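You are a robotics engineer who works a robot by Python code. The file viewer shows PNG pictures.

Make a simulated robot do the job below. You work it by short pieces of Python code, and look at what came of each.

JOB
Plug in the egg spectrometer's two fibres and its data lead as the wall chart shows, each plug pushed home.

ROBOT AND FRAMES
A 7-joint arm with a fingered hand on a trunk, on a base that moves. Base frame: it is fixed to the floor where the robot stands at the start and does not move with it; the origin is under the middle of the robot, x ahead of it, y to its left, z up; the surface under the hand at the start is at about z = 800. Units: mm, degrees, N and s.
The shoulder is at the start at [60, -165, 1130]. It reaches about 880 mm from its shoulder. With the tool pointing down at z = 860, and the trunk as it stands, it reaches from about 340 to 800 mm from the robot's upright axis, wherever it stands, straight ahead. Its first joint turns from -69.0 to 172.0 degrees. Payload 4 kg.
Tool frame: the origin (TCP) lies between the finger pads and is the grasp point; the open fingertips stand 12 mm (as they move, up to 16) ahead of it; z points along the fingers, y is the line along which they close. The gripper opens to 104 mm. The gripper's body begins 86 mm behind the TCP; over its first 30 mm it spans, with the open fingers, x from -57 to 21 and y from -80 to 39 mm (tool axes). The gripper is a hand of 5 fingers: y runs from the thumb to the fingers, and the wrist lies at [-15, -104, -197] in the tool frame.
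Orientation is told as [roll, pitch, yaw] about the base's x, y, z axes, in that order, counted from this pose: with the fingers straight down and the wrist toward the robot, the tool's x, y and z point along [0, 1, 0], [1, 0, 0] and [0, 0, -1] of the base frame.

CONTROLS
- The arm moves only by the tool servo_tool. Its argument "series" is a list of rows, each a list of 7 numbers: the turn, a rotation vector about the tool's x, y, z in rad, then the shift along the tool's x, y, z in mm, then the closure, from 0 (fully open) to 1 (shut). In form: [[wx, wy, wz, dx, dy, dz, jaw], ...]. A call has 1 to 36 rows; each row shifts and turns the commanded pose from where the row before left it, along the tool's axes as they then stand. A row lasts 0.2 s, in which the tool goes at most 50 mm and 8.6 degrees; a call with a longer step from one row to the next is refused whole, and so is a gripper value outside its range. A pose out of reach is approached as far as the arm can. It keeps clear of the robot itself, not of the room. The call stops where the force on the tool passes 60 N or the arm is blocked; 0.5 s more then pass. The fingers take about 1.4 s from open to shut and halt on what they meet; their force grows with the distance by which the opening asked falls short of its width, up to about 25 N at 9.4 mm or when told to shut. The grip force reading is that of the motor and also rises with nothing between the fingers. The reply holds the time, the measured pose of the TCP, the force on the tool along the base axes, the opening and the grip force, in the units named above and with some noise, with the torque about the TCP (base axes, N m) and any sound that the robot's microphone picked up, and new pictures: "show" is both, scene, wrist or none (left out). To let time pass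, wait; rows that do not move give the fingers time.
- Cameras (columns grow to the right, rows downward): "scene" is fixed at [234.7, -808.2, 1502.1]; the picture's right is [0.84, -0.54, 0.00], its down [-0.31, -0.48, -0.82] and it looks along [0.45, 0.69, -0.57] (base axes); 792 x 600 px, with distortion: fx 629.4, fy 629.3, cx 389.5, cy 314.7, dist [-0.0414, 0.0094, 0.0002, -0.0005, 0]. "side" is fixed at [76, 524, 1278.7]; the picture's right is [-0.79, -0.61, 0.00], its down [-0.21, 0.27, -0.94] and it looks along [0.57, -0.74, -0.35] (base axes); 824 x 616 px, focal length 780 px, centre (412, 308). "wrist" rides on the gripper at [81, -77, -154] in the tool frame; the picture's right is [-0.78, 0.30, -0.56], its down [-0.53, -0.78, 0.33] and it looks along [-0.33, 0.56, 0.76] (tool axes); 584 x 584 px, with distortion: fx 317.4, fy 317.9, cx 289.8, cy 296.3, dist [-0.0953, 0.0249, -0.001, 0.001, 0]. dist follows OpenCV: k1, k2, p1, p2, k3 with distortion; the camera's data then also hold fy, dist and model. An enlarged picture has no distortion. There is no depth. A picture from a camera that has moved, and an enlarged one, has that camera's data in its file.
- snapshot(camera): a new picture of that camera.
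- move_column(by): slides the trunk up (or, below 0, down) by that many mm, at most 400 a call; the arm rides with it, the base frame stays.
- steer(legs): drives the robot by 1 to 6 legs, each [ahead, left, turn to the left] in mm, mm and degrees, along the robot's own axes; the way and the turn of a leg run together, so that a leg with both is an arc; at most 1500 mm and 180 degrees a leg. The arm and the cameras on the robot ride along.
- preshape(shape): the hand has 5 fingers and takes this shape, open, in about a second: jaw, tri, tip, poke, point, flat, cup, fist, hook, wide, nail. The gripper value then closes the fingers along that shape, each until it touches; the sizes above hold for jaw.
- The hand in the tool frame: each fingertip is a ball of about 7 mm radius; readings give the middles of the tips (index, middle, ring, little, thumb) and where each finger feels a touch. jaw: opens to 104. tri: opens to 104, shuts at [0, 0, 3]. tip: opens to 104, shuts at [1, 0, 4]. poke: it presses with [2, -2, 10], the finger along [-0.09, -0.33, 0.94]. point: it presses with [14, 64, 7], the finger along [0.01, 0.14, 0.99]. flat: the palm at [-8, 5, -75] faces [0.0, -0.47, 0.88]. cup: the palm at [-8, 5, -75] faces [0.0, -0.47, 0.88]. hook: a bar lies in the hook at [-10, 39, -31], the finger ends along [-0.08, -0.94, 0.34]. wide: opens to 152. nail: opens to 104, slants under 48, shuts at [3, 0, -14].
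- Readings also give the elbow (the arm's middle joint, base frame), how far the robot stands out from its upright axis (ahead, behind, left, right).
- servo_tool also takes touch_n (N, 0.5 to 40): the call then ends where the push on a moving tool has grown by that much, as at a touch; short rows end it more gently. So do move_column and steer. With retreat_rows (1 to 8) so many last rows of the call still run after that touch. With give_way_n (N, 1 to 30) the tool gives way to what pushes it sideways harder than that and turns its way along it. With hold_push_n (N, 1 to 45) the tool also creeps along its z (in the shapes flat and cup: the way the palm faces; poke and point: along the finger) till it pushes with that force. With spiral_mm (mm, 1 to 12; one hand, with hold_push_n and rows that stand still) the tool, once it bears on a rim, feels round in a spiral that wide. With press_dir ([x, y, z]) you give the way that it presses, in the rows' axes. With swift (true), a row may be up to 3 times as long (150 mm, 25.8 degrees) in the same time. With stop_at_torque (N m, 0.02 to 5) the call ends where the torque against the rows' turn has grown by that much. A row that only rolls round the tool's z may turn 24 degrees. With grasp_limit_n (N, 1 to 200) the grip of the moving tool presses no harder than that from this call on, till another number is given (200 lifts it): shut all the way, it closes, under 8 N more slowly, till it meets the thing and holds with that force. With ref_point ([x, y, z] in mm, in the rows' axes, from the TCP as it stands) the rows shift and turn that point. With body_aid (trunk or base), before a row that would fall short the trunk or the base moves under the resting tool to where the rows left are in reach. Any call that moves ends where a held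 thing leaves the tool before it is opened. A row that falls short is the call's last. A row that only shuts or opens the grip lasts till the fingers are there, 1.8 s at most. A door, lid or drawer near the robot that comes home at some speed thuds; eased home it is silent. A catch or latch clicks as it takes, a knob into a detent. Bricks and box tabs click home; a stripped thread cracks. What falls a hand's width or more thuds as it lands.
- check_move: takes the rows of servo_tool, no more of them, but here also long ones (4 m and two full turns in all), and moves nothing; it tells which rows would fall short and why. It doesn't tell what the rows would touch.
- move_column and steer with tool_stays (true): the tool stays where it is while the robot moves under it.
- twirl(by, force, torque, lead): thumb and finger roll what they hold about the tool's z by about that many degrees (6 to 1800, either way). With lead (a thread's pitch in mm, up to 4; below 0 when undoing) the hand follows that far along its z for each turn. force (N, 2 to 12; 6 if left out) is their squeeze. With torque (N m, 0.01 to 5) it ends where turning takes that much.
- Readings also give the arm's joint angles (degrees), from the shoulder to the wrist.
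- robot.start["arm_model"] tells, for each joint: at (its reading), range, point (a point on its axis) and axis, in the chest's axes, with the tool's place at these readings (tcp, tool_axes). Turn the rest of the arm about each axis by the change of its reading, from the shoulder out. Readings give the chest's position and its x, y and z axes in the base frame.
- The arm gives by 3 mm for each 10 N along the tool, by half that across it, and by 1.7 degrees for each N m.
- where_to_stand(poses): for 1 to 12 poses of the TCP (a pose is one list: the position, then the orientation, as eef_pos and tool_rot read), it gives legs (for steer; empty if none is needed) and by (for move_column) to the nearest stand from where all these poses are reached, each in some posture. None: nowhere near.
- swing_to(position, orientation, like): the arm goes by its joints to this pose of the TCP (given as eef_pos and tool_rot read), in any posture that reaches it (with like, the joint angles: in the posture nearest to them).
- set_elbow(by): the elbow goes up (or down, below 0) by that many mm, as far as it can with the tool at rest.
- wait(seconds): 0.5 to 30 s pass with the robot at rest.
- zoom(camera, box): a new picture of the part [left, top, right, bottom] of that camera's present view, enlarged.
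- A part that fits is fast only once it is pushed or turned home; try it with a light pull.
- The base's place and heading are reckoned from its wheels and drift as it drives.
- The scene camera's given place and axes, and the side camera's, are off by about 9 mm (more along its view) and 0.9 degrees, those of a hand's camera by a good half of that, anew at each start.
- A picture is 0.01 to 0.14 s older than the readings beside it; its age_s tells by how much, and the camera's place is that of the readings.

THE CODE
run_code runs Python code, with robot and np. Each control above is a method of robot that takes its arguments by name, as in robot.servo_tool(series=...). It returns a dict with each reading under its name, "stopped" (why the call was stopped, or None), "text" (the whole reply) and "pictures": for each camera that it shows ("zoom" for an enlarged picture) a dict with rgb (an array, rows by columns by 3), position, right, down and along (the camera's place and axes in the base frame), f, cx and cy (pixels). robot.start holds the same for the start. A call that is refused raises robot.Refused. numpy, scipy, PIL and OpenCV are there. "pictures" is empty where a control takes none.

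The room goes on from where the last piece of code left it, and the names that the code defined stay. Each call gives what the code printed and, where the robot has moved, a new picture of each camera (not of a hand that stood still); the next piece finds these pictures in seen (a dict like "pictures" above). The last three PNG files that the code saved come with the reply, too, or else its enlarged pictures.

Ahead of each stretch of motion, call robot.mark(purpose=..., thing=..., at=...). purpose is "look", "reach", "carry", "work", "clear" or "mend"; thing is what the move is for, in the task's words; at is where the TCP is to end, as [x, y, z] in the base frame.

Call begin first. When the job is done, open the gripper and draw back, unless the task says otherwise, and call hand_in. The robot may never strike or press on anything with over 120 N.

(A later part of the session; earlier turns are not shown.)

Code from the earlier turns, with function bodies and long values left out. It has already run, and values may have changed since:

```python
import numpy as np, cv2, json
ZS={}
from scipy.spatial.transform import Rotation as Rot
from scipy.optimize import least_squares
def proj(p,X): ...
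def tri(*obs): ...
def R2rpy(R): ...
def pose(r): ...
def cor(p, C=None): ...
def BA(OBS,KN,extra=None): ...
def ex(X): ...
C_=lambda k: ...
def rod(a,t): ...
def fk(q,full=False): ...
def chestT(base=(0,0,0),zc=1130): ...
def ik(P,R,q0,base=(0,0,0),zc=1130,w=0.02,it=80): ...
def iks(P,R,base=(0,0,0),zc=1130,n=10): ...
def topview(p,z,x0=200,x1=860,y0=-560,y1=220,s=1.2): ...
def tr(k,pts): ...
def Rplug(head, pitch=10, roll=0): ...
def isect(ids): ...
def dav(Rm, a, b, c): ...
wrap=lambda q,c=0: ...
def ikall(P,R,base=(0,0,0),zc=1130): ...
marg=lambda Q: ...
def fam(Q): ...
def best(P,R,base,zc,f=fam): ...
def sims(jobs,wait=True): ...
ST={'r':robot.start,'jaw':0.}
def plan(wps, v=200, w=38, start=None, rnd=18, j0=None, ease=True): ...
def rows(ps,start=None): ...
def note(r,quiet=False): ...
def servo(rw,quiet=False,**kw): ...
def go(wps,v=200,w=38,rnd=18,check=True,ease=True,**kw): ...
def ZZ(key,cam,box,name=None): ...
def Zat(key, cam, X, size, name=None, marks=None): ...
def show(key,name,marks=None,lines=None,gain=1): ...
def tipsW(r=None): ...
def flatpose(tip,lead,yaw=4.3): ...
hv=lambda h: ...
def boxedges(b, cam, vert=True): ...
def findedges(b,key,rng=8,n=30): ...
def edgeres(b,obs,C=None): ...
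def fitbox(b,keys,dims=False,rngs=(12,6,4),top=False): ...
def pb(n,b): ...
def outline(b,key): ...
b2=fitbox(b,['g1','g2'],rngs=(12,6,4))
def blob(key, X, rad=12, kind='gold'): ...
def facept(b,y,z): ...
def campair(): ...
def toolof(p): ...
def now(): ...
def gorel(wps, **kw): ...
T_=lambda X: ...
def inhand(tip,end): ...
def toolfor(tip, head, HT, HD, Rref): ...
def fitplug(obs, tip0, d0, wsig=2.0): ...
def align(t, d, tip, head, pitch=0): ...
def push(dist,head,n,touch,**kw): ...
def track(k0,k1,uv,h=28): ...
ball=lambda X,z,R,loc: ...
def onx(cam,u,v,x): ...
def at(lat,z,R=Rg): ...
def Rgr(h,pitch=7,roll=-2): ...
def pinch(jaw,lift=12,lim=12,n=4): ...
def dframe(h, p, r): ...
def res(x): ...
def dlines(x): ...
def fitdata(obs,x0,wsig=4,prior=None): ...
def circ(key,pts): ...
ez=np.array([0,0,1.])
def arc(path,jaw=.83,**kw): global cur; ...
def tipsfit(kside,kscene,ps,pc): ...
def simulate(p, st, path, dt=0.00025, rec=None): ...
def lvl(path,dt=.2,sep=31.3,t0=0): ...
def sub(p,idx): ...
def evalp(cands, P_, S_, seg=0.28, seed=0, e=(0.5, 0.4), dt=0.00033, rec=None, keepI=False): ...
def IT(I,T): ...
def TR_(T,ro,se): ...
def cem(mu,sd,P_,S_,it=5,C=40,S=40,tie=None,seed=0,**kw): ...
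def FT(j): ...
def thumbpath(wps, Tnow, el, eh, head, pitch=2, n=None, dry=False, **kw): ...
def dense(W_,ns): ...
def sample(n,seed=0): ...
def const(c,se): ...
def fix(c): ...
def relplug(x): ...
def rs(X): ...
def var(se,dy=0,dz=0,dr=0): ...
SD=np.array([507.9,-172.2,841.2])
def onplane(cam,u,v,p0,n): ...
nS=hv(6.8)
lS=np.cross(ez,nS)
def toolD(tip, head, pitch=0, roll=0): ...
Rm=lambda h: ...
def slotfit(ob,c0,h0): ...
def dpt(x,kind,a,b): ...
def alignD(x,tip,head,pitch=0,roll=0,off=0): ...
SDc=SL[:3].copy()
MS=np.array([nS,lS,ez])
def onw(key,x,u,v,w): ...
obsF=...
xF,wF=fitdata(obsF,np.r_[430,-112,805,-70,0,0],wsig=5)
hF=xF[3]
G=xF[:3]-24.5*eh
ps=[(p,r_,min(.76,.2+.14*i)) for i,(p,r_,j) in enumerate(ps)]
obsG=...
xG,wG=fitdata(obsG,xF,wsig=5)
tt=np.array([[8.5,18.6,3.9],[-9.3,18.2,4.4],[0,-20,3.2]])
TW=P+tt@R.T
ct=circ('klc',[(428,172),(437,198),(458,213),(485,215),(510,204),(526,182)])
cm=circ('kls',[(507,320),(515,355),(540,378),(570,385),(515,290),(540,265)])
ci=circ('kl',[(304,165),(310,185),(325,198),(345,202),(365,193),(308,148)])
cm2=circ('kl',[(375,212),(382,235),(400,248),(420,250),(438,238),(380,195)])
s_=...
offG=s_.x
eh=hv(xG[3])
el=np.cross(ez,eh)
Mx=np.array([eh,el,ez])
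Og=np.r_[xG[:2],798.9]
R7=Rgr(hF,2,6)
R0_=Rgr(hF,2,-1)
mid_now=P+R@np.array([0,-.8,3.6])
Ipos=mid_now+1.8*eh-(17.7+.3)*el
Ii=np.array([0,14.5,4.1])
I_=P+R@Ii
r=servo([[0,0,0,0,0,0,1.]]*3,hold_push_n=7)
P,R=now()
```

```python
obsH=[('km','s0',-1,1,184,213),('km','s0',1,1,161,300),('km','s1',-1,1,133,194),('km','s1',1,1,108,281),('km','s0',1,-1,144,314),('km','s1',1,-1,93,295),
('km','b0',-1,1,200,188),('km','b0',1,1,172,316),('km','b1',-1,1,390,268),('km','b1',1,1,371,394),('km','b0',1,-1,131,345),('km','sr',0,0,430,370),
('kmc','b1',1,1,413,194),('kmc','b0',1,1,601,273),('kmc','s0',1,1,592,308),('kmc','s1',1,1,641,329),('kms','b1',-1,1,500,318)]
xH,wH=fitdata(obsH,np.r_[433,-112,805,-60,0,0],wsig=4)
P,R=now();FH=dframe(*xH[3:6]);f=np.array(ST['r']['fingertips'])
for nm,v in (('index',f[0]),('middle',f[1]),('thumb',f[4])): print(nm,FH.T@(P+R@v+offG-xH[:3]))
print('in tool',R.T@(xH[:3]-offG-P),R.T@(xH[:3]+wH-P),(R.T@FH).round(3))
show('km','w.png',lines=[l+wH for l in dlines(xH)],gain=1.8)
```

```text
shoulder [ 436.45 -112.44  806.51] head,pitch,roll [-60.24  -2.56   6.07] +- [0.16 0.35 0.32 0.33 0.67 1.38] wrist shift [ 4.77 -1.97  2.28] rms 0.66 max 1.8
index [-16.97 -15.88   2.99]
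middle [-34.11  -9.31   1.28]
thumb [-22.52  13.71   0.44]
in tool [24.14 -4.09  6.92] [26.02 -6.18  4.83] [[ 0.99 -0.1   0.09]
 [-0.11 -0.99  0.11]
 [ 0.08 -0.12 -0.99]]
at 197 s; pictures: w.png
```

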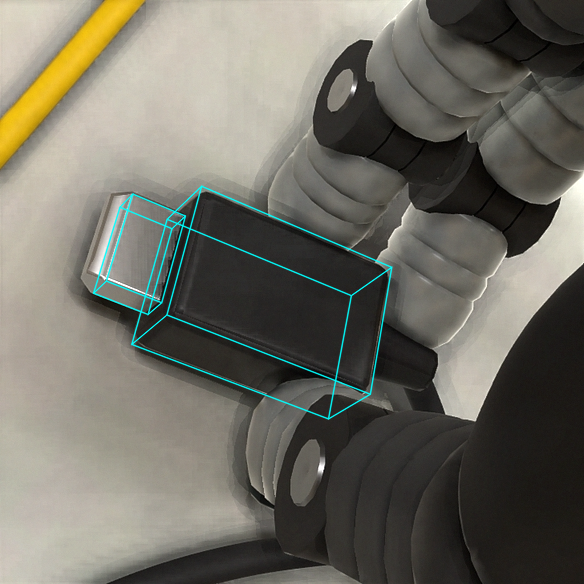

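```python
r=servo([[0,0,0,0,0,0,1.]]*2,hold_push_n=5,grasp_limit_n=11);print(r['fingertips'])
P,R=now();HF=R.T@FH;HSm=np.array([25,-5,6.])
Pg,Rg=toolD(SDc-8*nS+[2,0,2.],6.8);print(Pg,R2rpy(Rg))
Rm=lambda h:Rot.from_rotvec(ez*np.radians(h-6.8)).as_matrix()@Rg
robot.mark(purpose='carry',thing='data lead plug to the spectrometer DATA socket',at=[float(x) for x in Pg])
Ph=Pg+62*lS-6*nS+3*ez
r=gorel([(P+[0,0,20],R),(np.array([436,-98,850.]),Rm(-30)),(Ph,Rg)],v=80,w=35,check=True);print(r['fingertips'])
P,R=now();c_=P+R@[12,-3,6]
Zat('kn','wrist',c_,125);show('kn','w.png',gain=1.8)
Zat('knc','scene',c_,60);show('knc','s.png',gain=2);Zat('kns','side',c_,70);show('kns','d.png',gain=2)
```

```text
t 197.5 stop: None pos [424.9, -92.1, 812.6] rot [2.2, -0.5, -156.5] F [0.5, 0.2, 3.9] open 10.3 grip 11.2 q [72.1, 7.9, -103.8, 44.5, -83.8, 102.9, 15.3] zc 1248.4
    mean force: [1.31, 0.82, 5.99] | touch: [[8.7, 8.2, 3.1], [-9.3, 4.0, 4.0], -, -, [1.0, -10.9, 4.6]] | joints allow a turn about the tool's z of: [150.0, -200.0]
[[9.4, 12.9, 3.8], [-8.0, 7.8, 4.0], [-25.0, -4.9, -64.4], [-37.8, -6.2, -67.9], [-0.4, -15.7, 2.8]]
[ 466.44 -179.26  847.33] [  5.45  -6.32 -89.52]
t 200.4 stop: None pos [453.7, -117.7, 848.0] rot [5.2, -6.6, -89.5] F [0.0, 0.2, 0.4] open 10.3 grip 11.2 q [84.1, 12.7, -120.8, 76.5, -110.1, 96.2, -19.2] zc 1248.1
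    touch: [[8.6, 7.7, 3.7], [-9.2, 4.0, 4.5], -, -, [-0.1, -9.7, 3.2]] | joints allow a turn about the tool's z of: [210.0, -130.0]
[[8.5, 12.4, 4.2], [-9.4, 9.0, 4.3], [-24.6, -4.4, -64.8], [-36.7, -5.1, -70.6], [-0.4, -15.7, 2.8]]
at 200 s; pictures: scene, wrist, side, w.png, s.png, d.png
```

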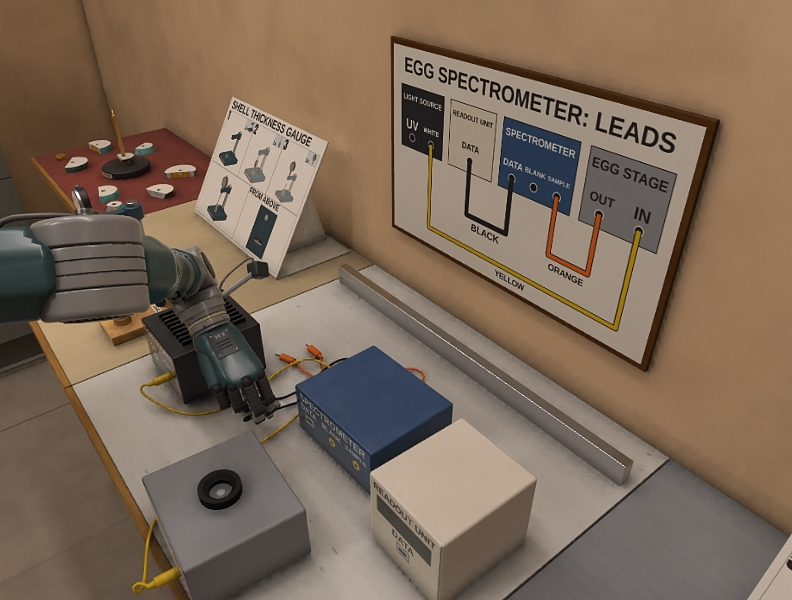

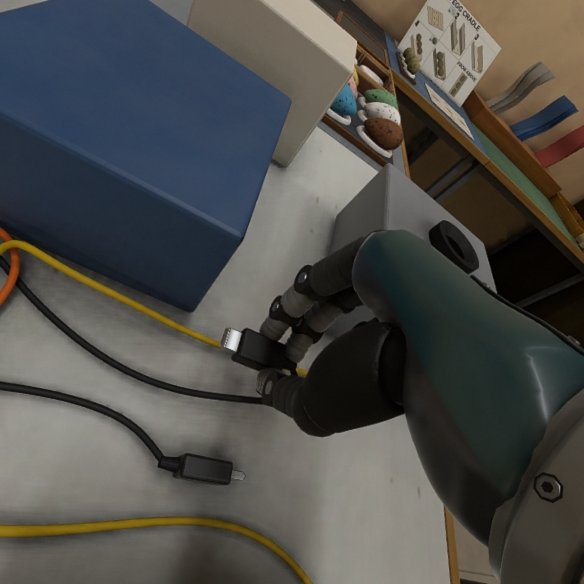

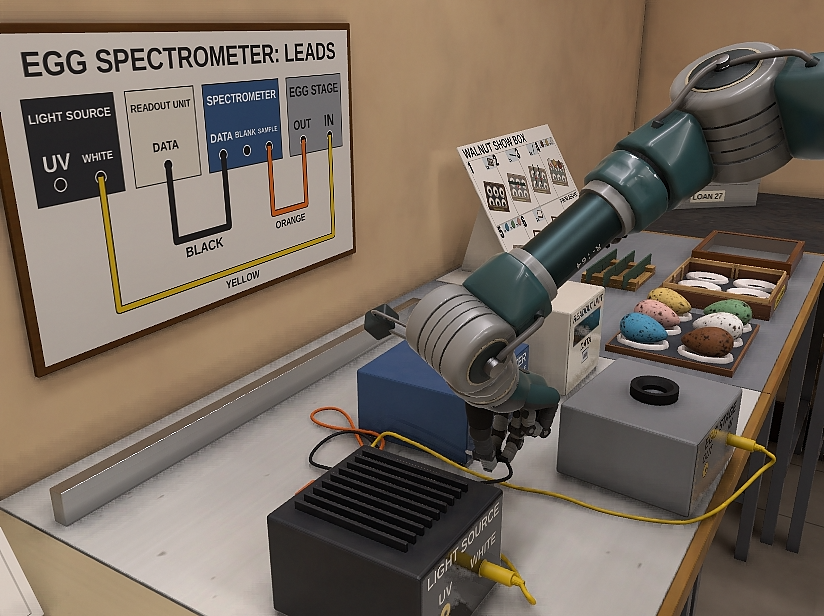

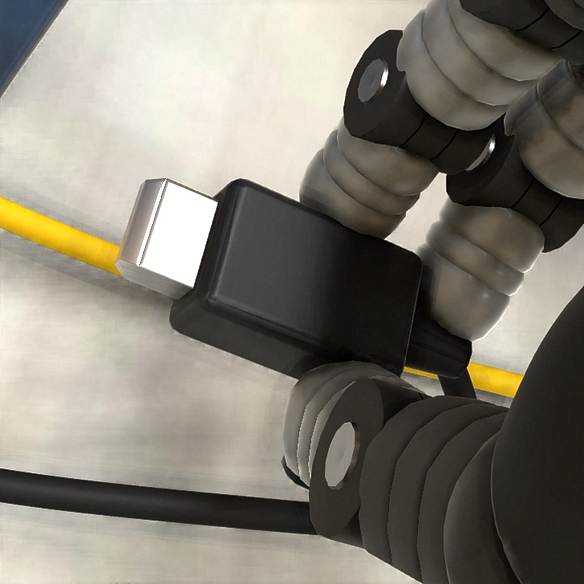

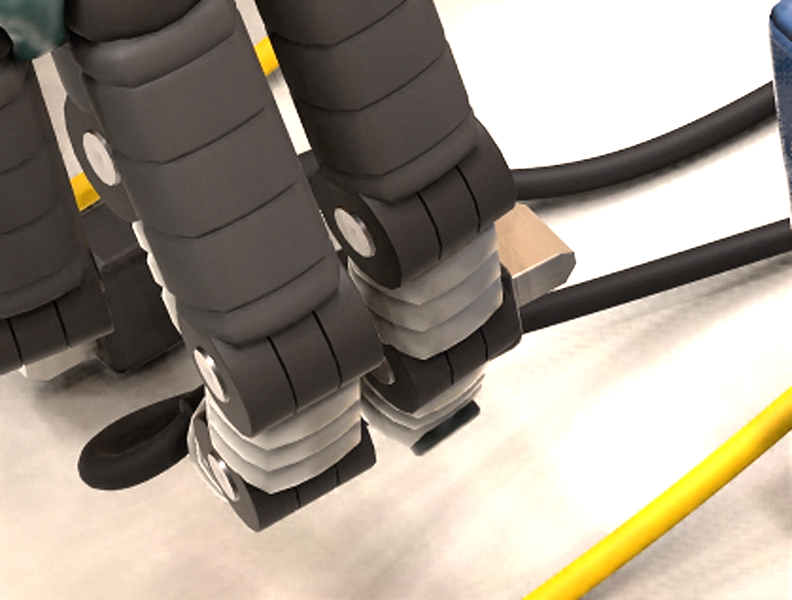

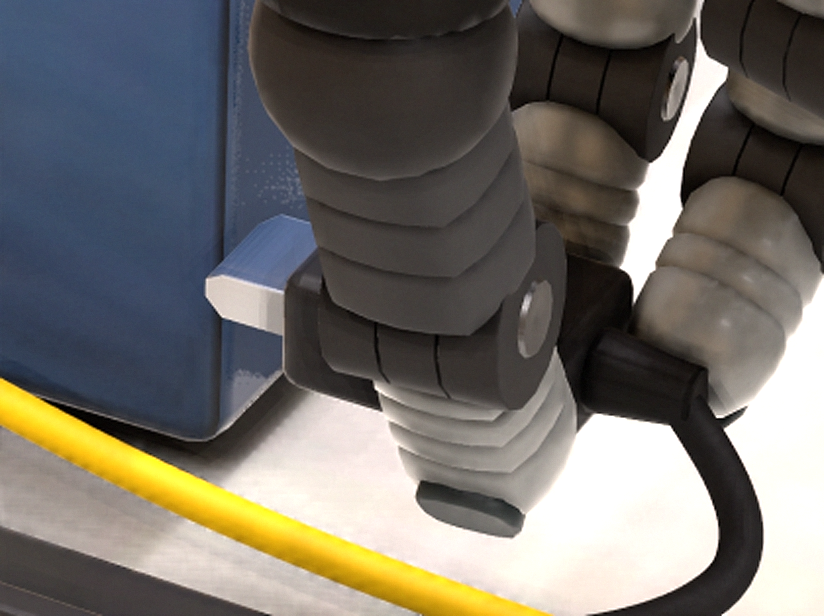

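```python
obsI=[('kn','s0',-1,1,218,202),('kn','s0',1,1,194,286),('kn','s1',-1,1,165,179),('kn','s1',1,1,138,264),('kn','s0',1,-1,177,301),('kn','s1',1,-1,123,277),
('kn','b0',-1,1,236,175),('kn','b0',1,1,206,303),('kn','b1',-1,1,424,256),('kn','b0',1,-1,167,329),('kn','sr',0,0,465,359),
('knc','s1',1,1,522,203),('knc','s1',-1,1,558,254),('knc','s1',-1,-1,565,281),
('kns','s1',1,1,225,275),('kns','s1',1,-1,222,318),('kns','s1',-1,1,282,214),('kns','b0',1,-1,284,381),('kns','b0',1,1,286,286),('kns','b1',-1,1,636,272),('kns','sr',0,0,694,394)]
xI,wI=fitdata(obsI,np.r_[477,-113,843,6.8,0,0],wsig=4)
P,R=now();FI=dframe(*xI[3:6]);offI=xI[:3]-(P+R@HSm);print('tip - slot',MS@(xI[:3]+10*FI[:,0]-SDc),'off',offI)
Pa,Ra=alignD(xI,SDc-6*nS+.5*ez,6.8,0,0,offI);print(Pa,R2rpy(Ra))
for nm,v in (('little bottom',(-42,22,-44)),('little rear',(-48,22,-50)),('little mcp',(-58,25,-81)),('ring',(-34,28,-39))): print(nm,(Pa+offI+Ra@np.array(v)).round(1))
show('kns','d.png',lines=dlines(xI),gain=2);show('knc','s.png',lines=dlines(xI),gain=2)
```

```text
shoulder [ 476.82 -113.8   843.  ] head,pitch,roll [ 5.73 -0.51 -2.54] +- [0.09 0.13 0.1  0.34 0.34 0.82] wrist shift [3.93 2.41 2.86] rms 1.42 max 6.1
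tip - slot [-13.77  61.6    1.7 ] off [-2.62 -1.27 -0.95]
[ 469.14 -178.4   846.55] [  5.53  -3.93 -88.43]
little bottom [ 421.  -200.2  886.8]
little rear [ 414.5 -200.   892.1]
little mcp [ 401.6 -201.3  922.2]
ring [ 429.6 -206.2  883. ]
at 200 s; pictures: d.png, s.png
```

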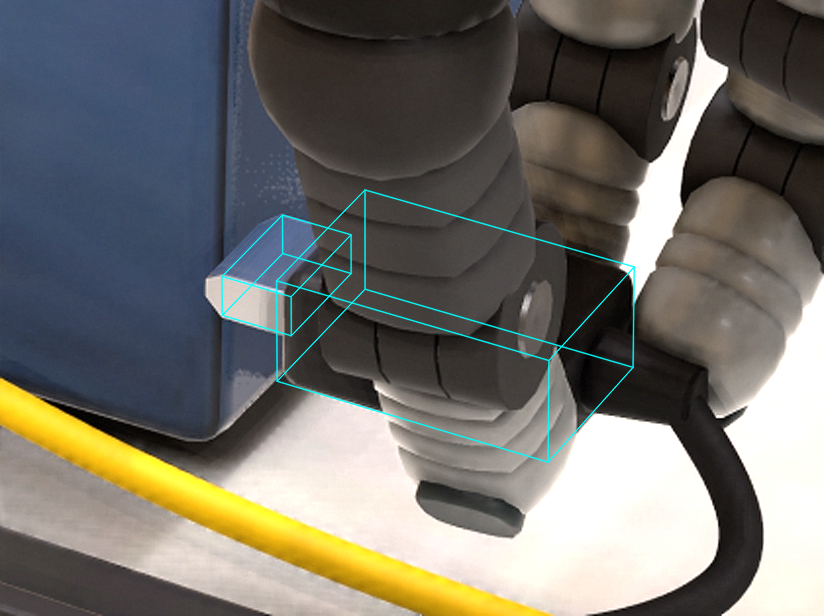

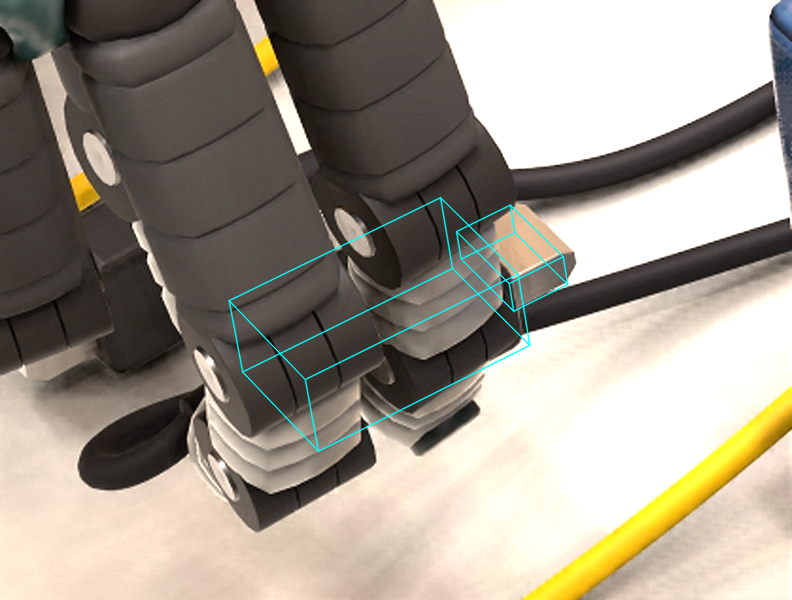

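```python
P,R=now();c_=P+offI+R@np.array([-42,24,-48.])
Zat('kos','side',c_,70);Zat('koc','scene',c_,60)
mk=[P+offI+R@np.array(v) for v in ((-42,22,-44),(-48,22,-50),(-34,28,-39))]
show('kos','d.png',marks=mk,gain=2.2);show('koc','s.png',marks=mk,gain=2.2)
```

```text
at 200 s; pictures: d.png, s.png
```

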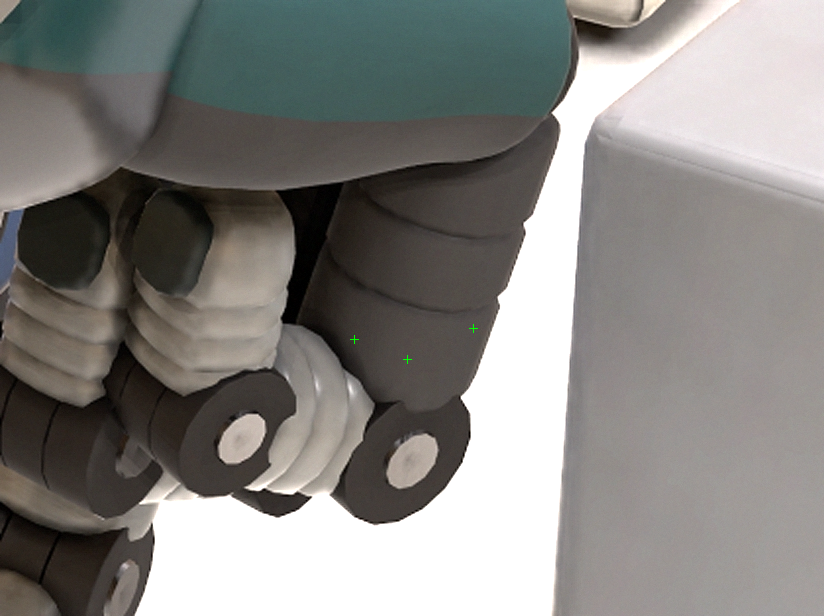

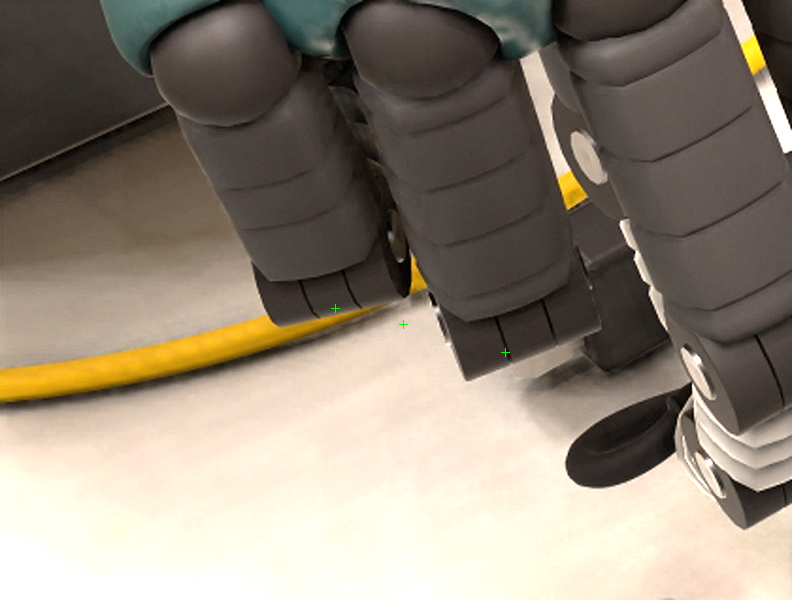

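```python
Kp,e_=tri((cor(ZS['kos']),412,460),(cor(ZS['koc']),260,280));KT=R.T@(Kp-offI-P);print(Kp,e_,KT)
for gap in (6,3,0,-10):
    Pa,Ra=alignD(xI,SDc-gap*nS,6.8,0,0,offI);print(gap,(Pa+offI+Ra@KT).round(1))
print(b2)
for uv in ((590,128),(556,600)): print(onplane(cor(ZS['kos']),*uv,np.array([0,-189.,0]),np.array([0,1.,0])))
```

```text
6551724), array([807.09, 345.17]), array([0.99, 0.16])), ('g1', 3, np.float64(0.636551724137931), array([807.94, 341.39]), array([0.99, 0.16])), ('g1', 3, np.float64(0.6668965517241379), array([808.55, 337.56]), array([0.99, 0.16])), ('g1', 3, np.float64(0.6972413793103447), array([808.9 , 333.69]), array([0.99, 0.16])), ('g1', 3, np.float64(0.7275862068965517), array([809.51, 329.85]), array([0.99, 0.16])), ('g1', 3, np.float64(0.7579310344827586), array([810.12, 326.  ]), array([0.99, 0.16])), ('g1', 3, np.float64(0.7882758620689654), array([810.73, 322.14]), array([0.99, 0.16])), ('g1', 3, np.float64(0.8186206896551724), array([811.34, 318.27]), array([0.99, 0.16])), ('g1', 3, np.float64(0.8489655172413793), array([811.95, 314.4 ]), array([0.99, 0.16])), ('g1', 3, np.float64(0.8793103448275861), array([812.57, 310.52]), array([0.99, 0.16])), ('g1', 3, np.float64(0.9096551724137931), array([813.18, 306.64]), array([0.99, 0.16])), ('g1', 3, np.float64(0.94), array([813.8 , 302.74]), array([0.99, 0.16])), ('g2', 0, np.float64(0.06), array([390.03, 448.79]), array([ 0.83, -0.55])), ('g2', 0, np.float64(0.09034482758620689), array([385.6 , 442.59]), array([ 0.83, -0.55])), ('g2', 0, np.float64(0.12068965517241378), array([381.63, 436.16]), array([ 0.83, -0.55])), ('g2', 0, np.float64(0.1510344827586207), array([377.28, 430.07]), array([ 0.83, -0.55])), ('g2', 0, np.float64(0.18137931034482757), array([372.97, 424.02]), array([ 0.83, -0.55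])), ('g2', 0, np.float64(0.21172413793103445), array([368.89, 417.89]), array([ 0.83, -0.55])), ('g2', 0, np.float64(0.24206896551724136), array([364.85, 411.82]), array([ 0.83, -0.55])), ('g2', 0, np.float64(0.27241379310344827), array([360.85, 405.79]), array([ 0.83, -0.55])), ('g2', 0, np.float64(0.30275862068965514), array([356.88, 399.81]), array([ 0.83, -0.55])), ('g2', 0, np.float64(0.333103448275862), array([352.73, 394.02]), array([ 0.83, -0.55])), ('g2', 0, np.float64(0.3634482758620689), array([348.82, 388.14]), array([ 0.83, -0.55])), ('g2', 0, np.float64(0.39379310344827584), array([344.95, 382.31]), array([ 0.83, -0.55])), ('g2', 0, np.float64(0.4241379310344827), array([341.1 , 376.53]), array([ 0.83, -0.55])), ('g2', 0, np.float64(0.4544827586206896), array([337.29, 370.79]), array([ 0.83, -0.55])), ('g2', 0, np.float64(0.48482758620689653), array([333.51, 365.1 ]), array([ 0.83, -0.55])), ('g2', 0, np.float64(0.5151724137931034), array([329.55, 359.6 ]), array([ 0.83, -0.55])), ('g2', 0, np.float64(0.5455172413793103), array([325.83, 354.  ]), array([ 0.83, -0.55])), ('g2', 0, np.float64(0.5758620689655172), array([322.14, 348.45]), array([ 0.83, -0.55])), ('g2', 0, np.float64(0.606206896551724), array([318.48, 342.94]), array([ 0.83, -0.55])), ('g2', 0, np.float64(0.636551724137931), array([314.85, 337.47]), array([ 0.83, -0.55])), ('g2', 0, np.float64(0.6668965517241379), array([311.25, 332.05]), array([ 0.83, -0.55])), ('g2', 0, np.float64(0.6972413793103447), array([307.47, 326.81]), array([ 0.83, -0.55])), ('g2', 0, np.float64(0.7275862068965517), array([303.92, 321.48]), array([ 0.83, -0.55])), ('g2', 0, np.float64(0.7579310344827586), array([300.4 , 316.18]), array([ 0.83, -0.55])), ('g2', 0, np.float64(0.7882758620689654), array([296.7 , 311.07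]), array([ 0.83, -0.55])), ('g2', 0, np.float64(0.8186206896551724), array([293.45, 305.72]), array([ 0.83, -0.55])), ('g2', 0, np.float64(0.8489655172413793), array([289.8 , 300.68]), array([ 0.83, -0.55])), ('g2', 0, np.float64(0.8793103448275861), array([286.39, 295.55]), array([ 0.83, -0.55])), ('g2', 0, np.float64(0.9096551724137931), array([283.01, 290.46]), array([ 0.83, -0.55])), ('g2', 1, np.float64(0.4241379310344827), array([125.45, 335.16]), array([0.39, 0.92])), ('g2', 1, np.float64(0.4544827586206896), array([133.31, 331.78]), array([0.39, 0.92])), ('g2', 1, np.float64(0.48482758620689653), array([141.15, 328.42]), array([0.39, 0.92])), ('g2', 1, np.float64(0.5151724137931034), array([148.94, 325.07]), array([0.39, 0.92])), ('g2', 1, np.float64(0.5455172413793103), array([156.7 , 321.73]), array([0.39, 0.92])), ('g2', 1, np.float64(0.5758620689655172), array([164.32, 318.19]), array([0.39, 0.92])), ('g2', 1, np.float64(0.606206896551724), array([172.  , 314.89]), array([0.39, 0.92])), ('g2', 1, np.float64(0.636551724137931), array([179.65, 311.6 ]), array([0.39, 0.92])), ('g2', 1, np.float64(0.6668965517241379), array([187.26, 308.33]), array([0.39, 0.92])), ('g2', 1, np.float64(0.6972413793103447), array([194.83, 305.08]), array([0.39, 0.92])), ('g2', 1, np.float64(0.7275862068965517), array([202.37, 301.84]), array([0.39, 0.92])), ('g2', 1, np.float64(0.7579310344827586), array([209.87, 298.62]), array([0.39, 0.92])), ('g2', 1, np.float64(0.7882758620689654), array([217.34, 295.41]), array([0.39, 0.92])), ('g2', 1, np.float64(0.8186206896551724), array([224.67, 291.98]), array([0.39, 0.92])), ('g2', 1, np.float64(0.8489655172413793), array([232.07, 288.81]), array([0.39, 0.92])), ('g2', 1, np.float64(0.8793103448275861), array([239.44, 285.64]), array([0.39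, 0.92])), ('g2', 1, np.float64(0.9096551724137931), array([246.76, 282.49]), array([0.39, 0.92])), ('g2', 1, np.float64(0.94), array([254.06, 279.36]), array([0.39, 0.92])), ('g2', 2, np.float64(0.06), array([411.55, 558.87]), array([ 0.99, -0.13])), ('g2', 2, np.float64(0.09034482758620689), array([411.17, 555.97]), array([ 0.99, -0.13])), ('g2', 2, np.float64(0.12068965517241378), array([410.79, 553.06]), array([ 0.99, -0.13])), ('g2', 2, np.float64(0.1510344827586207), array([410.16, 550.18]), array([ 0.99, -0.13])), ('g2', 2, np.float64(0.18137931034482757), array([409.77, 547.25]), array([ 0.99, -0.13])), ('g2', 2, np.float64(0.21172413793103445), array([409.39, 544.31]), array([ 0.99, -0.13])), ('g2', 2, np.float64(0.24206896551724136), array([408.75, 541.39]), array([ 0.99, -0.13])), ('g2', 2, np.float64(0.27241379310344827), array([408.36, 538.43]), array([ 0.99, -0.13])), ('g2', 2, np.float64(0.30275862068965514), array([408.22, 535.42]), array([ 0.99, -0.13])), ('g2', 2, np.float64(0.333103448275862), array([407.58, 532.47]), array([ 0.99, -0.13])), ('g2', 2, np.float64(0.3634482758620689), array([407.19, 529.47]), array([ 0.99, -0.13])), ('g2', 2, np.float64(0.39379310344827584), array([406.8 , 526.47]), array([ 0.99, -0.13])), ('g2', 2, np.float64(0.4241379310344827), array([406.65, 523.42]), array([ 0.99, -0.13])), ('g2', 2, np.float64(0.4544827586206896), array([406.25, 520.39]), array([ 0.99, -0.13])), ('g2', 2, np.float64(0.48482758620689653), array([405.85, 517.35]), array([ 0.99, -0.13])), ('g2', 2, np.float64(0.5151724137931034), array([405.45, 514.29]), array([ 0.99, -0.13])), ('g2', 2, np.float64(0.5455172413793103), array([405.05, 511.23]), array([ 0.99, -0.13])), ('g2', 2, np.float64(0.5758620689655172), array([404.65, 508.16]), array([ 0.99, -0.13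])), ('g2', 2, np.float64(0.606206896551724), array([404.25, 505.07]), array([ 0.99, -0.13])), ('g2', 2, np.float64(0.636551724137931), array([403.84, 501.97]), array([ 0.99, -0.13])), ('g2', 2, np.float64(0.6668965517241379), array([403.43, 498.86]), array([ 0.99, -0.13])), ('g2', 2, np.float64(0.6972413793103447), array([403.02, 495.74]), array([ 0.99, -0.13])), ('g2', 2, np.float64(0.7275862068965517), array([402.61, 492.6 ]), array([ 0.99, -0.13])), ('g2', 2, np.float64(0.7579310344827586), array([402.2 , 489.46]), array([ 0.99, -0.13])), ('g2', 2, np.float64(0.7882758620689654), array([401.79, 486.3 ]), array([ 0.99, -0.13])), ('g2', 2, np.float64(0.8186206896551724), array([401.62, 483.1 ]), array([ 0.99, -0.13])), ('g2', 2, np.float64(0.8489655172413793), array([401.2 , 479.92]), array([ 0.99, -0.13])), ('g2', 2, np.float64(0.8793103448275861), array([400.53, 476.75]), array([ 0.99, -0.13])), ('g2', 2, np.float64(0.9096551724137931), array([400.36, 473.52]), array([ 0.99, -0.13])), ('g2', 2, np.float64(0.94), array([399.94, 470.3 ]), array([ 0.99, -0.13]))]}
[ 414.68 -189.    887.98]
[ 414.75 -189.    837.79]
at 200 s; pictures: none, as the robot has not moved
```

```python
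print(Kp,e_,KT)
for gap in (6,3,0,-10):
    Pa,Ra=alignD(xI,SDc-gap*nS,6.8,0,0,offI);print(gap,(Pa+offI+Ra@KT).round(1))
print({k:v for k,v in b2.items() if k in ('c','d','yaw','top')})
```

```text
[ 396.07 -120.5   889.15] [0.6, 0.6] [-51.33   6.12 -46.4 ]
6 [ 411.1 -184.5  886.7]
3 [ 414.1 -184.1  886.7]
0 [ 417.  -183.8  886.7]
-10 [ 427.  -182.6  886.7]
{'c': array([ 341.22, -268.83]), 'yaw': np.float64(0.12834610049609826), 'd': [150, 160], 'top': np.float64(890.0944405452209)}
at 200 s; pictures: none, as the robot has not moved
```

```python
Pa,Ra=alignD(xI,SDc-4*nS,4.3,0,-1.5,offI);print((Pa+offI+Ra@KT).round(1))
robot.mark(purpose='carry',thing='data lead plug to the spectrometer DATA socket',at=[float(x) for x in Pa])
r=gorel([(Pa-4*nS+12*lS+.8*ez,Ra),(Pa,Ra)],v=45,rnd=5);print(r['fingertips'])
Zat('kps','side',SD-20*nS+[0,0,-1],66);show('kps','d.png',gain=2.4)
Zat('kpc','scene',SD-22*nS+[0,0,0],54);show('kpc','s.png',gain=2.4)
P,R=now();Zat('kp','wrist',P+R@[12,-3,6],125);show('kp','w.png',gain=1.8)
```

```text
[ 412.6 -179.1  886.7]
t 202.3 stop: None pos [470.5, -179.0, 846.6] rot [5.5, -5.4, -91.1] F [0.9, 0.8, -0.3] open 10.3 grip 10.6 q [85.0, 19.4, -121.9, 76.1, -111.7, 92.0, -23.1] zc 1248.1
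    touch: [[8.6, 7.9, 3.3], [-8.6, 4.3, 3.5], -, [-49.0, 16.7, -46.8], [-0.3, -10.0, 2.6]] | joints allow a turn about the tool's z of: [210.0, -130.0]
[[8.5, 12.4, 4.2], [-9.4, 9.0, 4.3], [-24.6, -4.4, -64.8], [-36.7, -5.1, -70.6], [-0.4, -15.7, 2.8]]
at 202 s; pictures: scene, wrist, side, d.png, s.png, w.png
```

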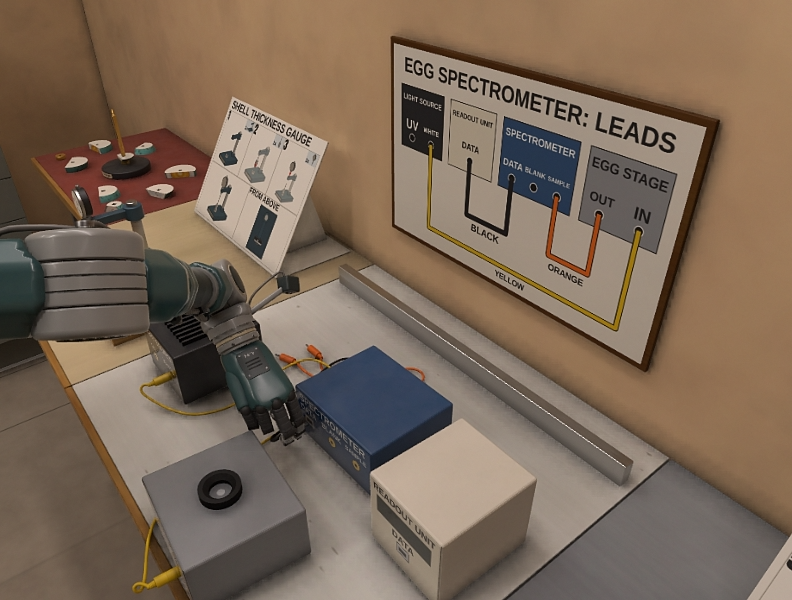

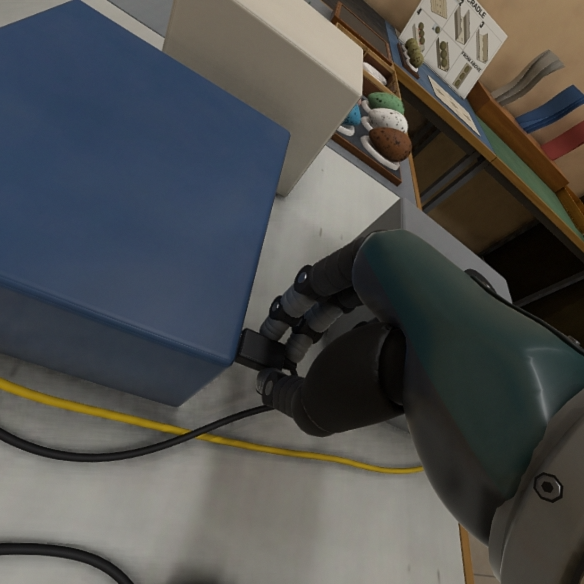

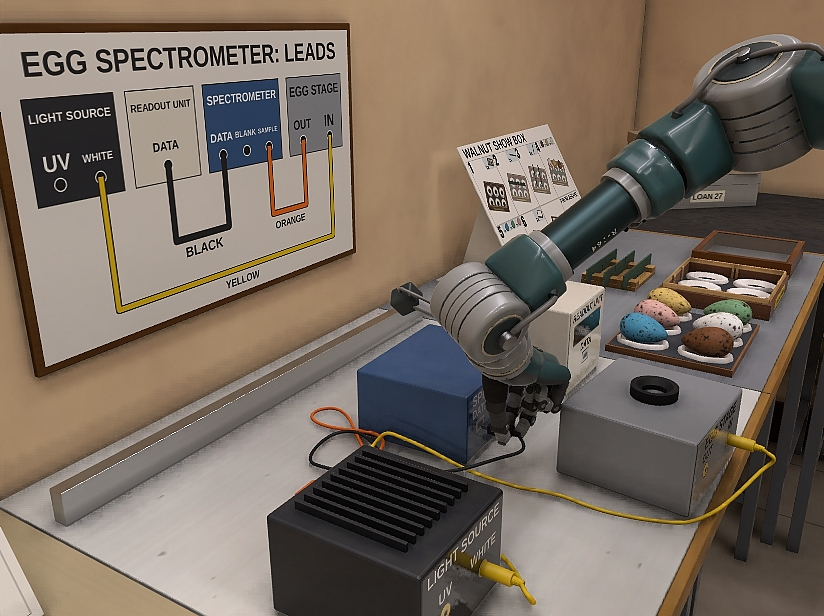

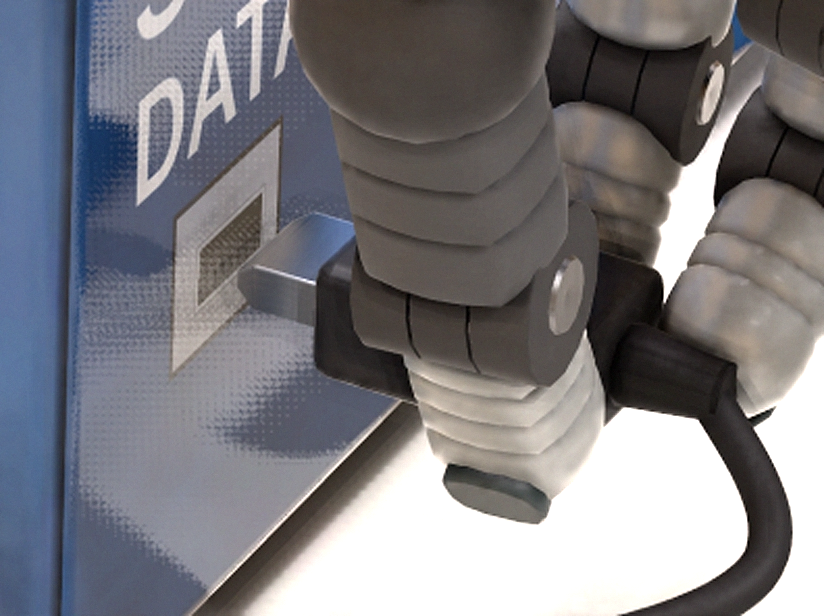

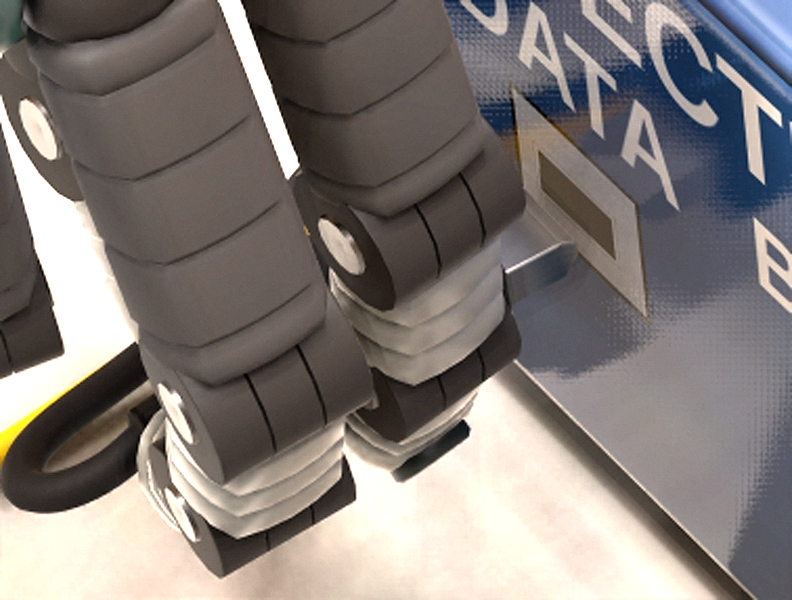

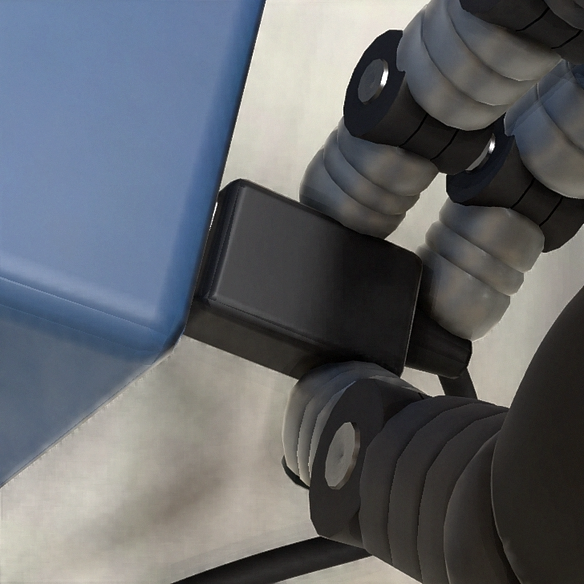

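```python
obsJ=[('kps','s1',1,1,259,265),('kps','s1',1,-1,255,308),('kps','s1',-1,1,314,212),('kps','b0',1,-1,313,367),('kps','b0',1,1,317,274),('kps','b1',-1,1,666,270),('kps','sr',0,0,724,389),
('kpc','s1',-1,1,561,244),('kpc','s1',-1,-1,568,272),('kpc','s0',-1,1,505,272)]
xJ,wJ=fitdata(obsJ,np.r_[494,-174,841,4.3,0,-1.5],prior=lambda x:(x[3:6]-[4.3,0,-1.5])/.5)
ob=[('kps','s',1,1,200,252),('kps','s',-1,1,262,190),('kps','s',-1,-1,259,245),('kps','s',1,-1,197,305),('kpc','s',1,1,538,148),('kpc','s',-1,1,611,217),('kpc','s',-1,-1,615,259),('kpc','s',1,-1,544,192),('kps','f',1,1,175,218),('kps','f',-1,1,283,118),('kps','f',1,-1,170,378),('kpc','f',1,1,511,86),('kpc','f',-1,1,638,203),('kpc','f',-1,-1,647,319)]
SL2=slotfit(ob,SDc,6.8)
FJ=dframe(*xJ[3:6]);print('tip - slot (along, left, up)',MS@(xJ[:3]+10*FJ[:,0]-SL2[:3]))
show('kps','d.png',lines=dlines(xJ),gain=2);show('kpc','s.png',lines=dlines(xJ),gain=2)
```

```text
shoulder [ 494.94 -173.74  841.64] head,pitch,roll [ 4.63  0.29 -1.67] +- [0.08 0.11 0.09 0.34 0.27 0.44] wrist shift [0. 0. 0.] rms 1.10 max 2.3
slot [ 507.7  -172.27  841.3     6.76   13.18    5.84   22.7    16.6 ] rms 0.88 [-0.7 -1.4 -0.9  0.6 -0.3  0.6 -0.  -0.1  0.9 -0.4  0.8  0.   1.  -0.2  0.2 -1.7  1.3  0.5  0.4  1.   1.4 -0.3 -0.8 -1.1 -1.5  0.5  0.3  1.6]
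tip - slot (along, left, up) [-2.85 -0.33  0.39]
at 202 s; pictures: d.png, s.png
```

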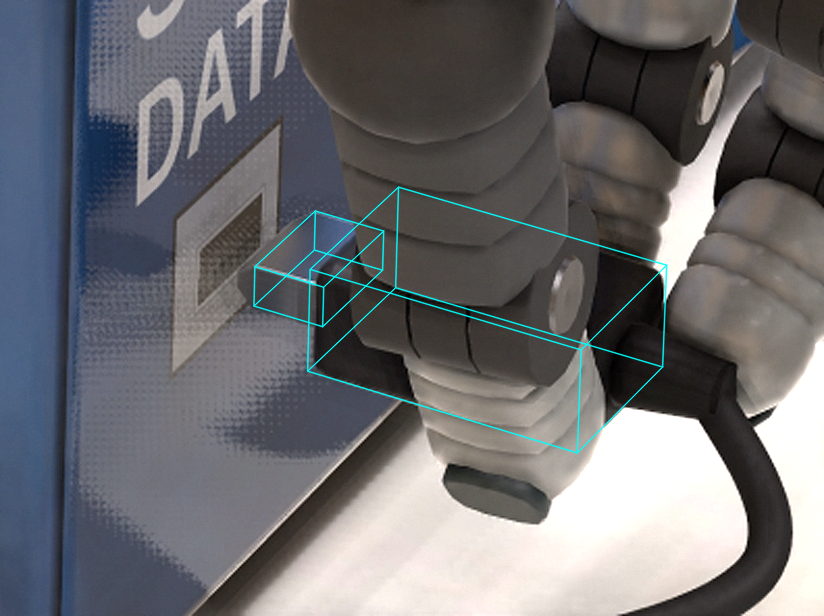

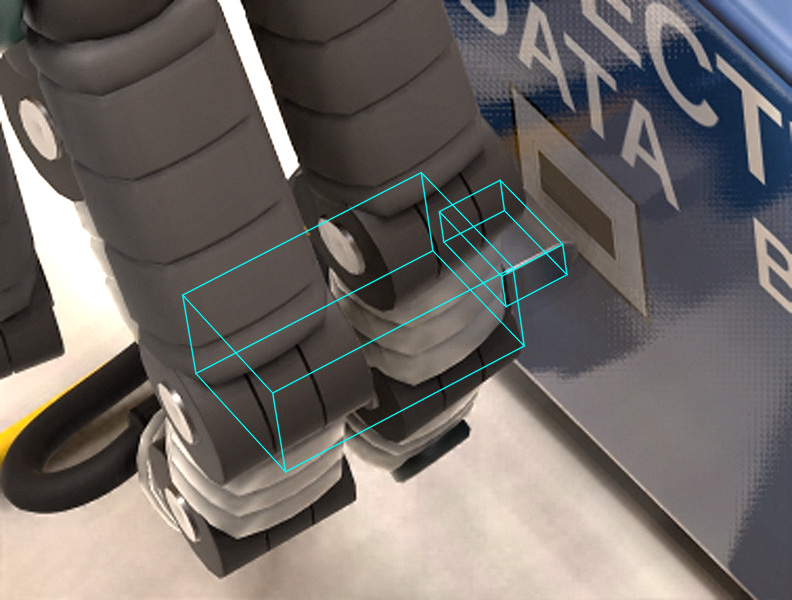

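```python
P,R=now();offJ=xJ[:3]-(P+R@HSm);ps=[]
for k in range(1,13):
    u=np.clip((k-2)/4,0,1);ps.append(alignD(xJ,SL2[:3]+(-2.85+1.45*k)*nS-.3*lS+.2*ez,4.63+1.8*u,.29,-1.67+1.2*u,offJ)+(1.,))
robot.mark(purpose='work',thing='data lead plug into the spectrometer DATA socket',at=[float(x) for x in P+13*nS])
r=servo(rows(ps,start=(P,R)),touch_n=16,grasp_limit_n=16);print('moved',MS@(now()[0]-P),r['fingertips'])
Zat('kqs','side',SD-20*nS+[0,0,-1],66);show('kqs','d.png',gain=2.4)
Zat('kqc','scene',SD-22*nS+[0,0,0],54);show('kqc','s.png',gain=2.4)
P,R=now();Zat('kq','wrist',P+R@[12,-3,6],125);show('kq','w.png',gain=1.8)
```

```text
t 205.2 stop: None pos [482.0, -176.7, 844.7] rot [5.1, -4.2, -89.4] F [-9.5, -2.6, 0.6] open 8.7 grip 15.9 q [84.6, 18.9, -121.6, 73.0, -111.9, 89.6, -27.1] zc 1247.5
    touch: [[9.1, 7.8, 3.1], [-7.0, 5.7, 3.7], -, -, [-1.1, -9.4, 2.8]] | joints allow a turn about the tool's z of: [220.0, -130.0] | heard: snap
moved [11.89 -0.88 -2.37] [[9.1, 11.2, 4.3], [-8.1, 9.4, 4.3], [-24.6, -4.4, -64.8], [-36.7, -5.1, -70.6], [-0.8, -13.8, 3.0]]
at 205 s; pictures: scene, wrist, side, d.png, s.png, w.png
```

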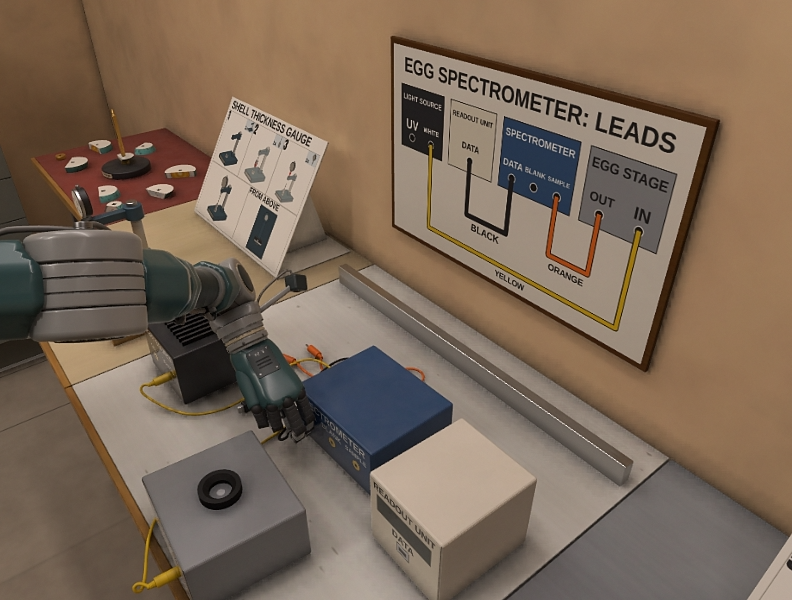

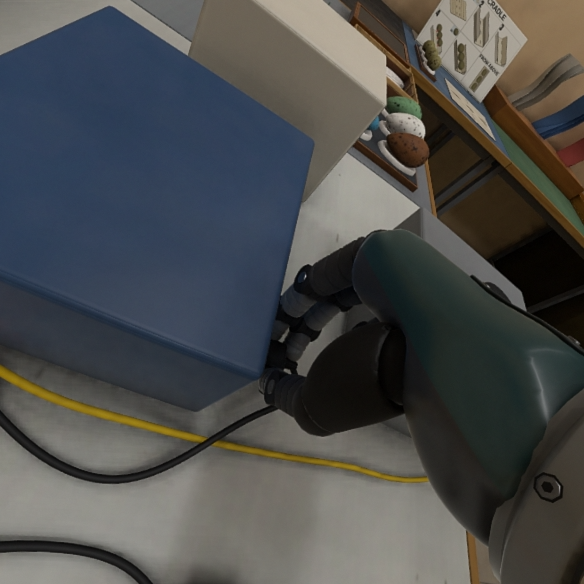

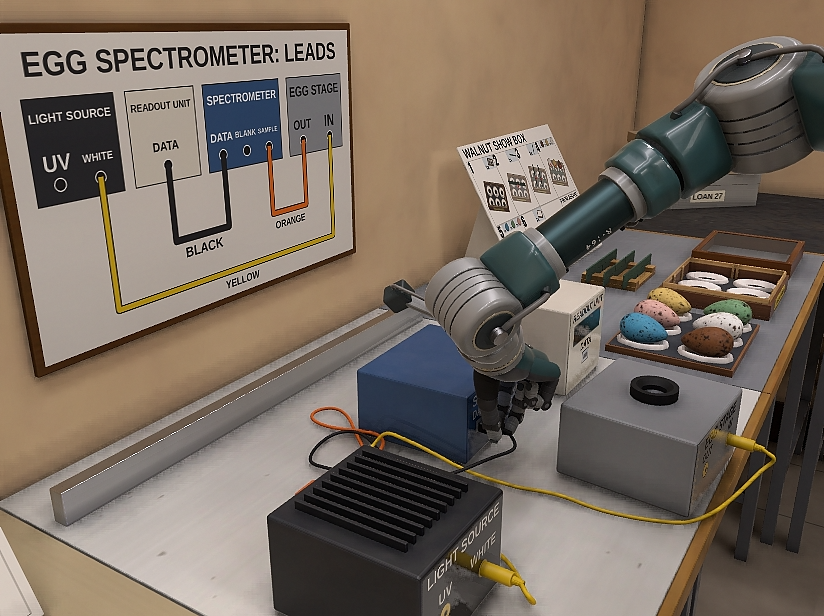

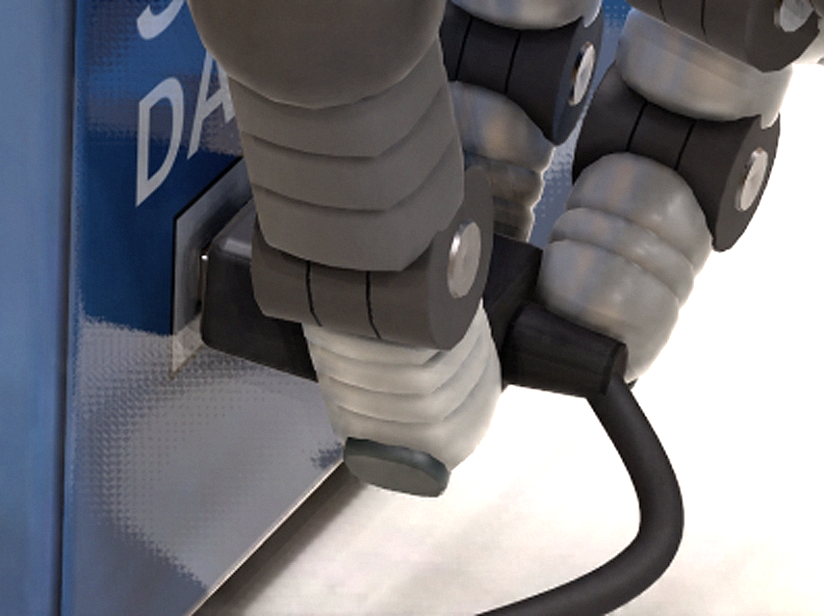

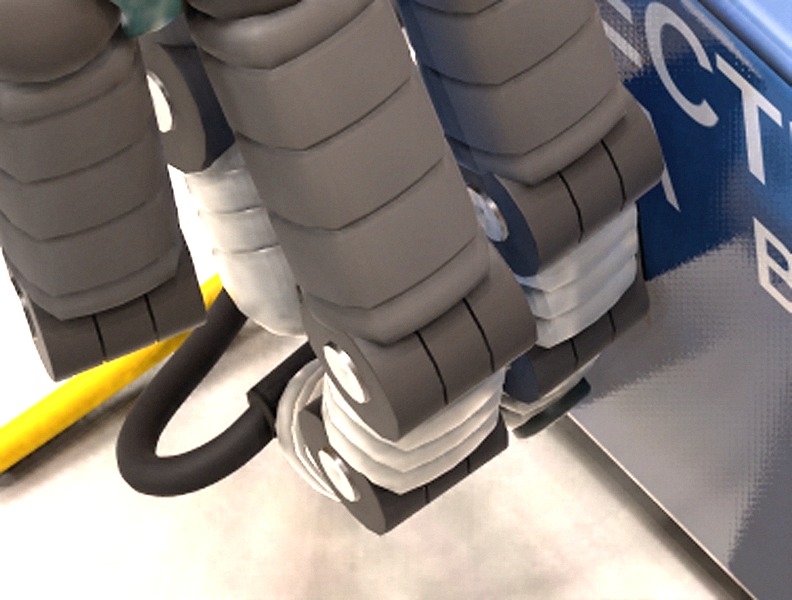

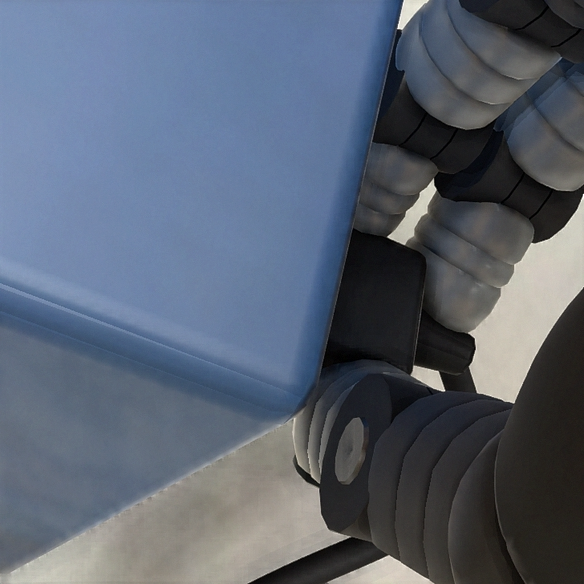

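```python
obsK=[('kqs','b0',1,-1,199,343),('kqs','b0',1,1,205,252),('kqs','sr',0,0,615,370),('kqc','sr',0,0,262,410)]
xK,wK=fitdata(obsK,np.r_[505,-173,841,6.5,0,0],prior=lambda x:(x[3:6]-[6.5,0,-.5])/1.)
print('shoulder - slot',MS@(xK[:3]-SL2[:3]))
Zat('krs','side',SD-2*nS+5*lS,30);show('krs','d.png',gain=3)
```

```text
shoulder [ 507.25 -174.35  839.4 ] head,pitch,roll [ 5.82  1.1  -0.55] +- [0.16 0.55 0.39 0.82 0.59 0.96] wrist shift [0. 0. 0.] rms 0.65 max 1.6
shoulder - slot [-0.69 -2.01 -1.9 ]
at 205 s; pictures: d.png
```

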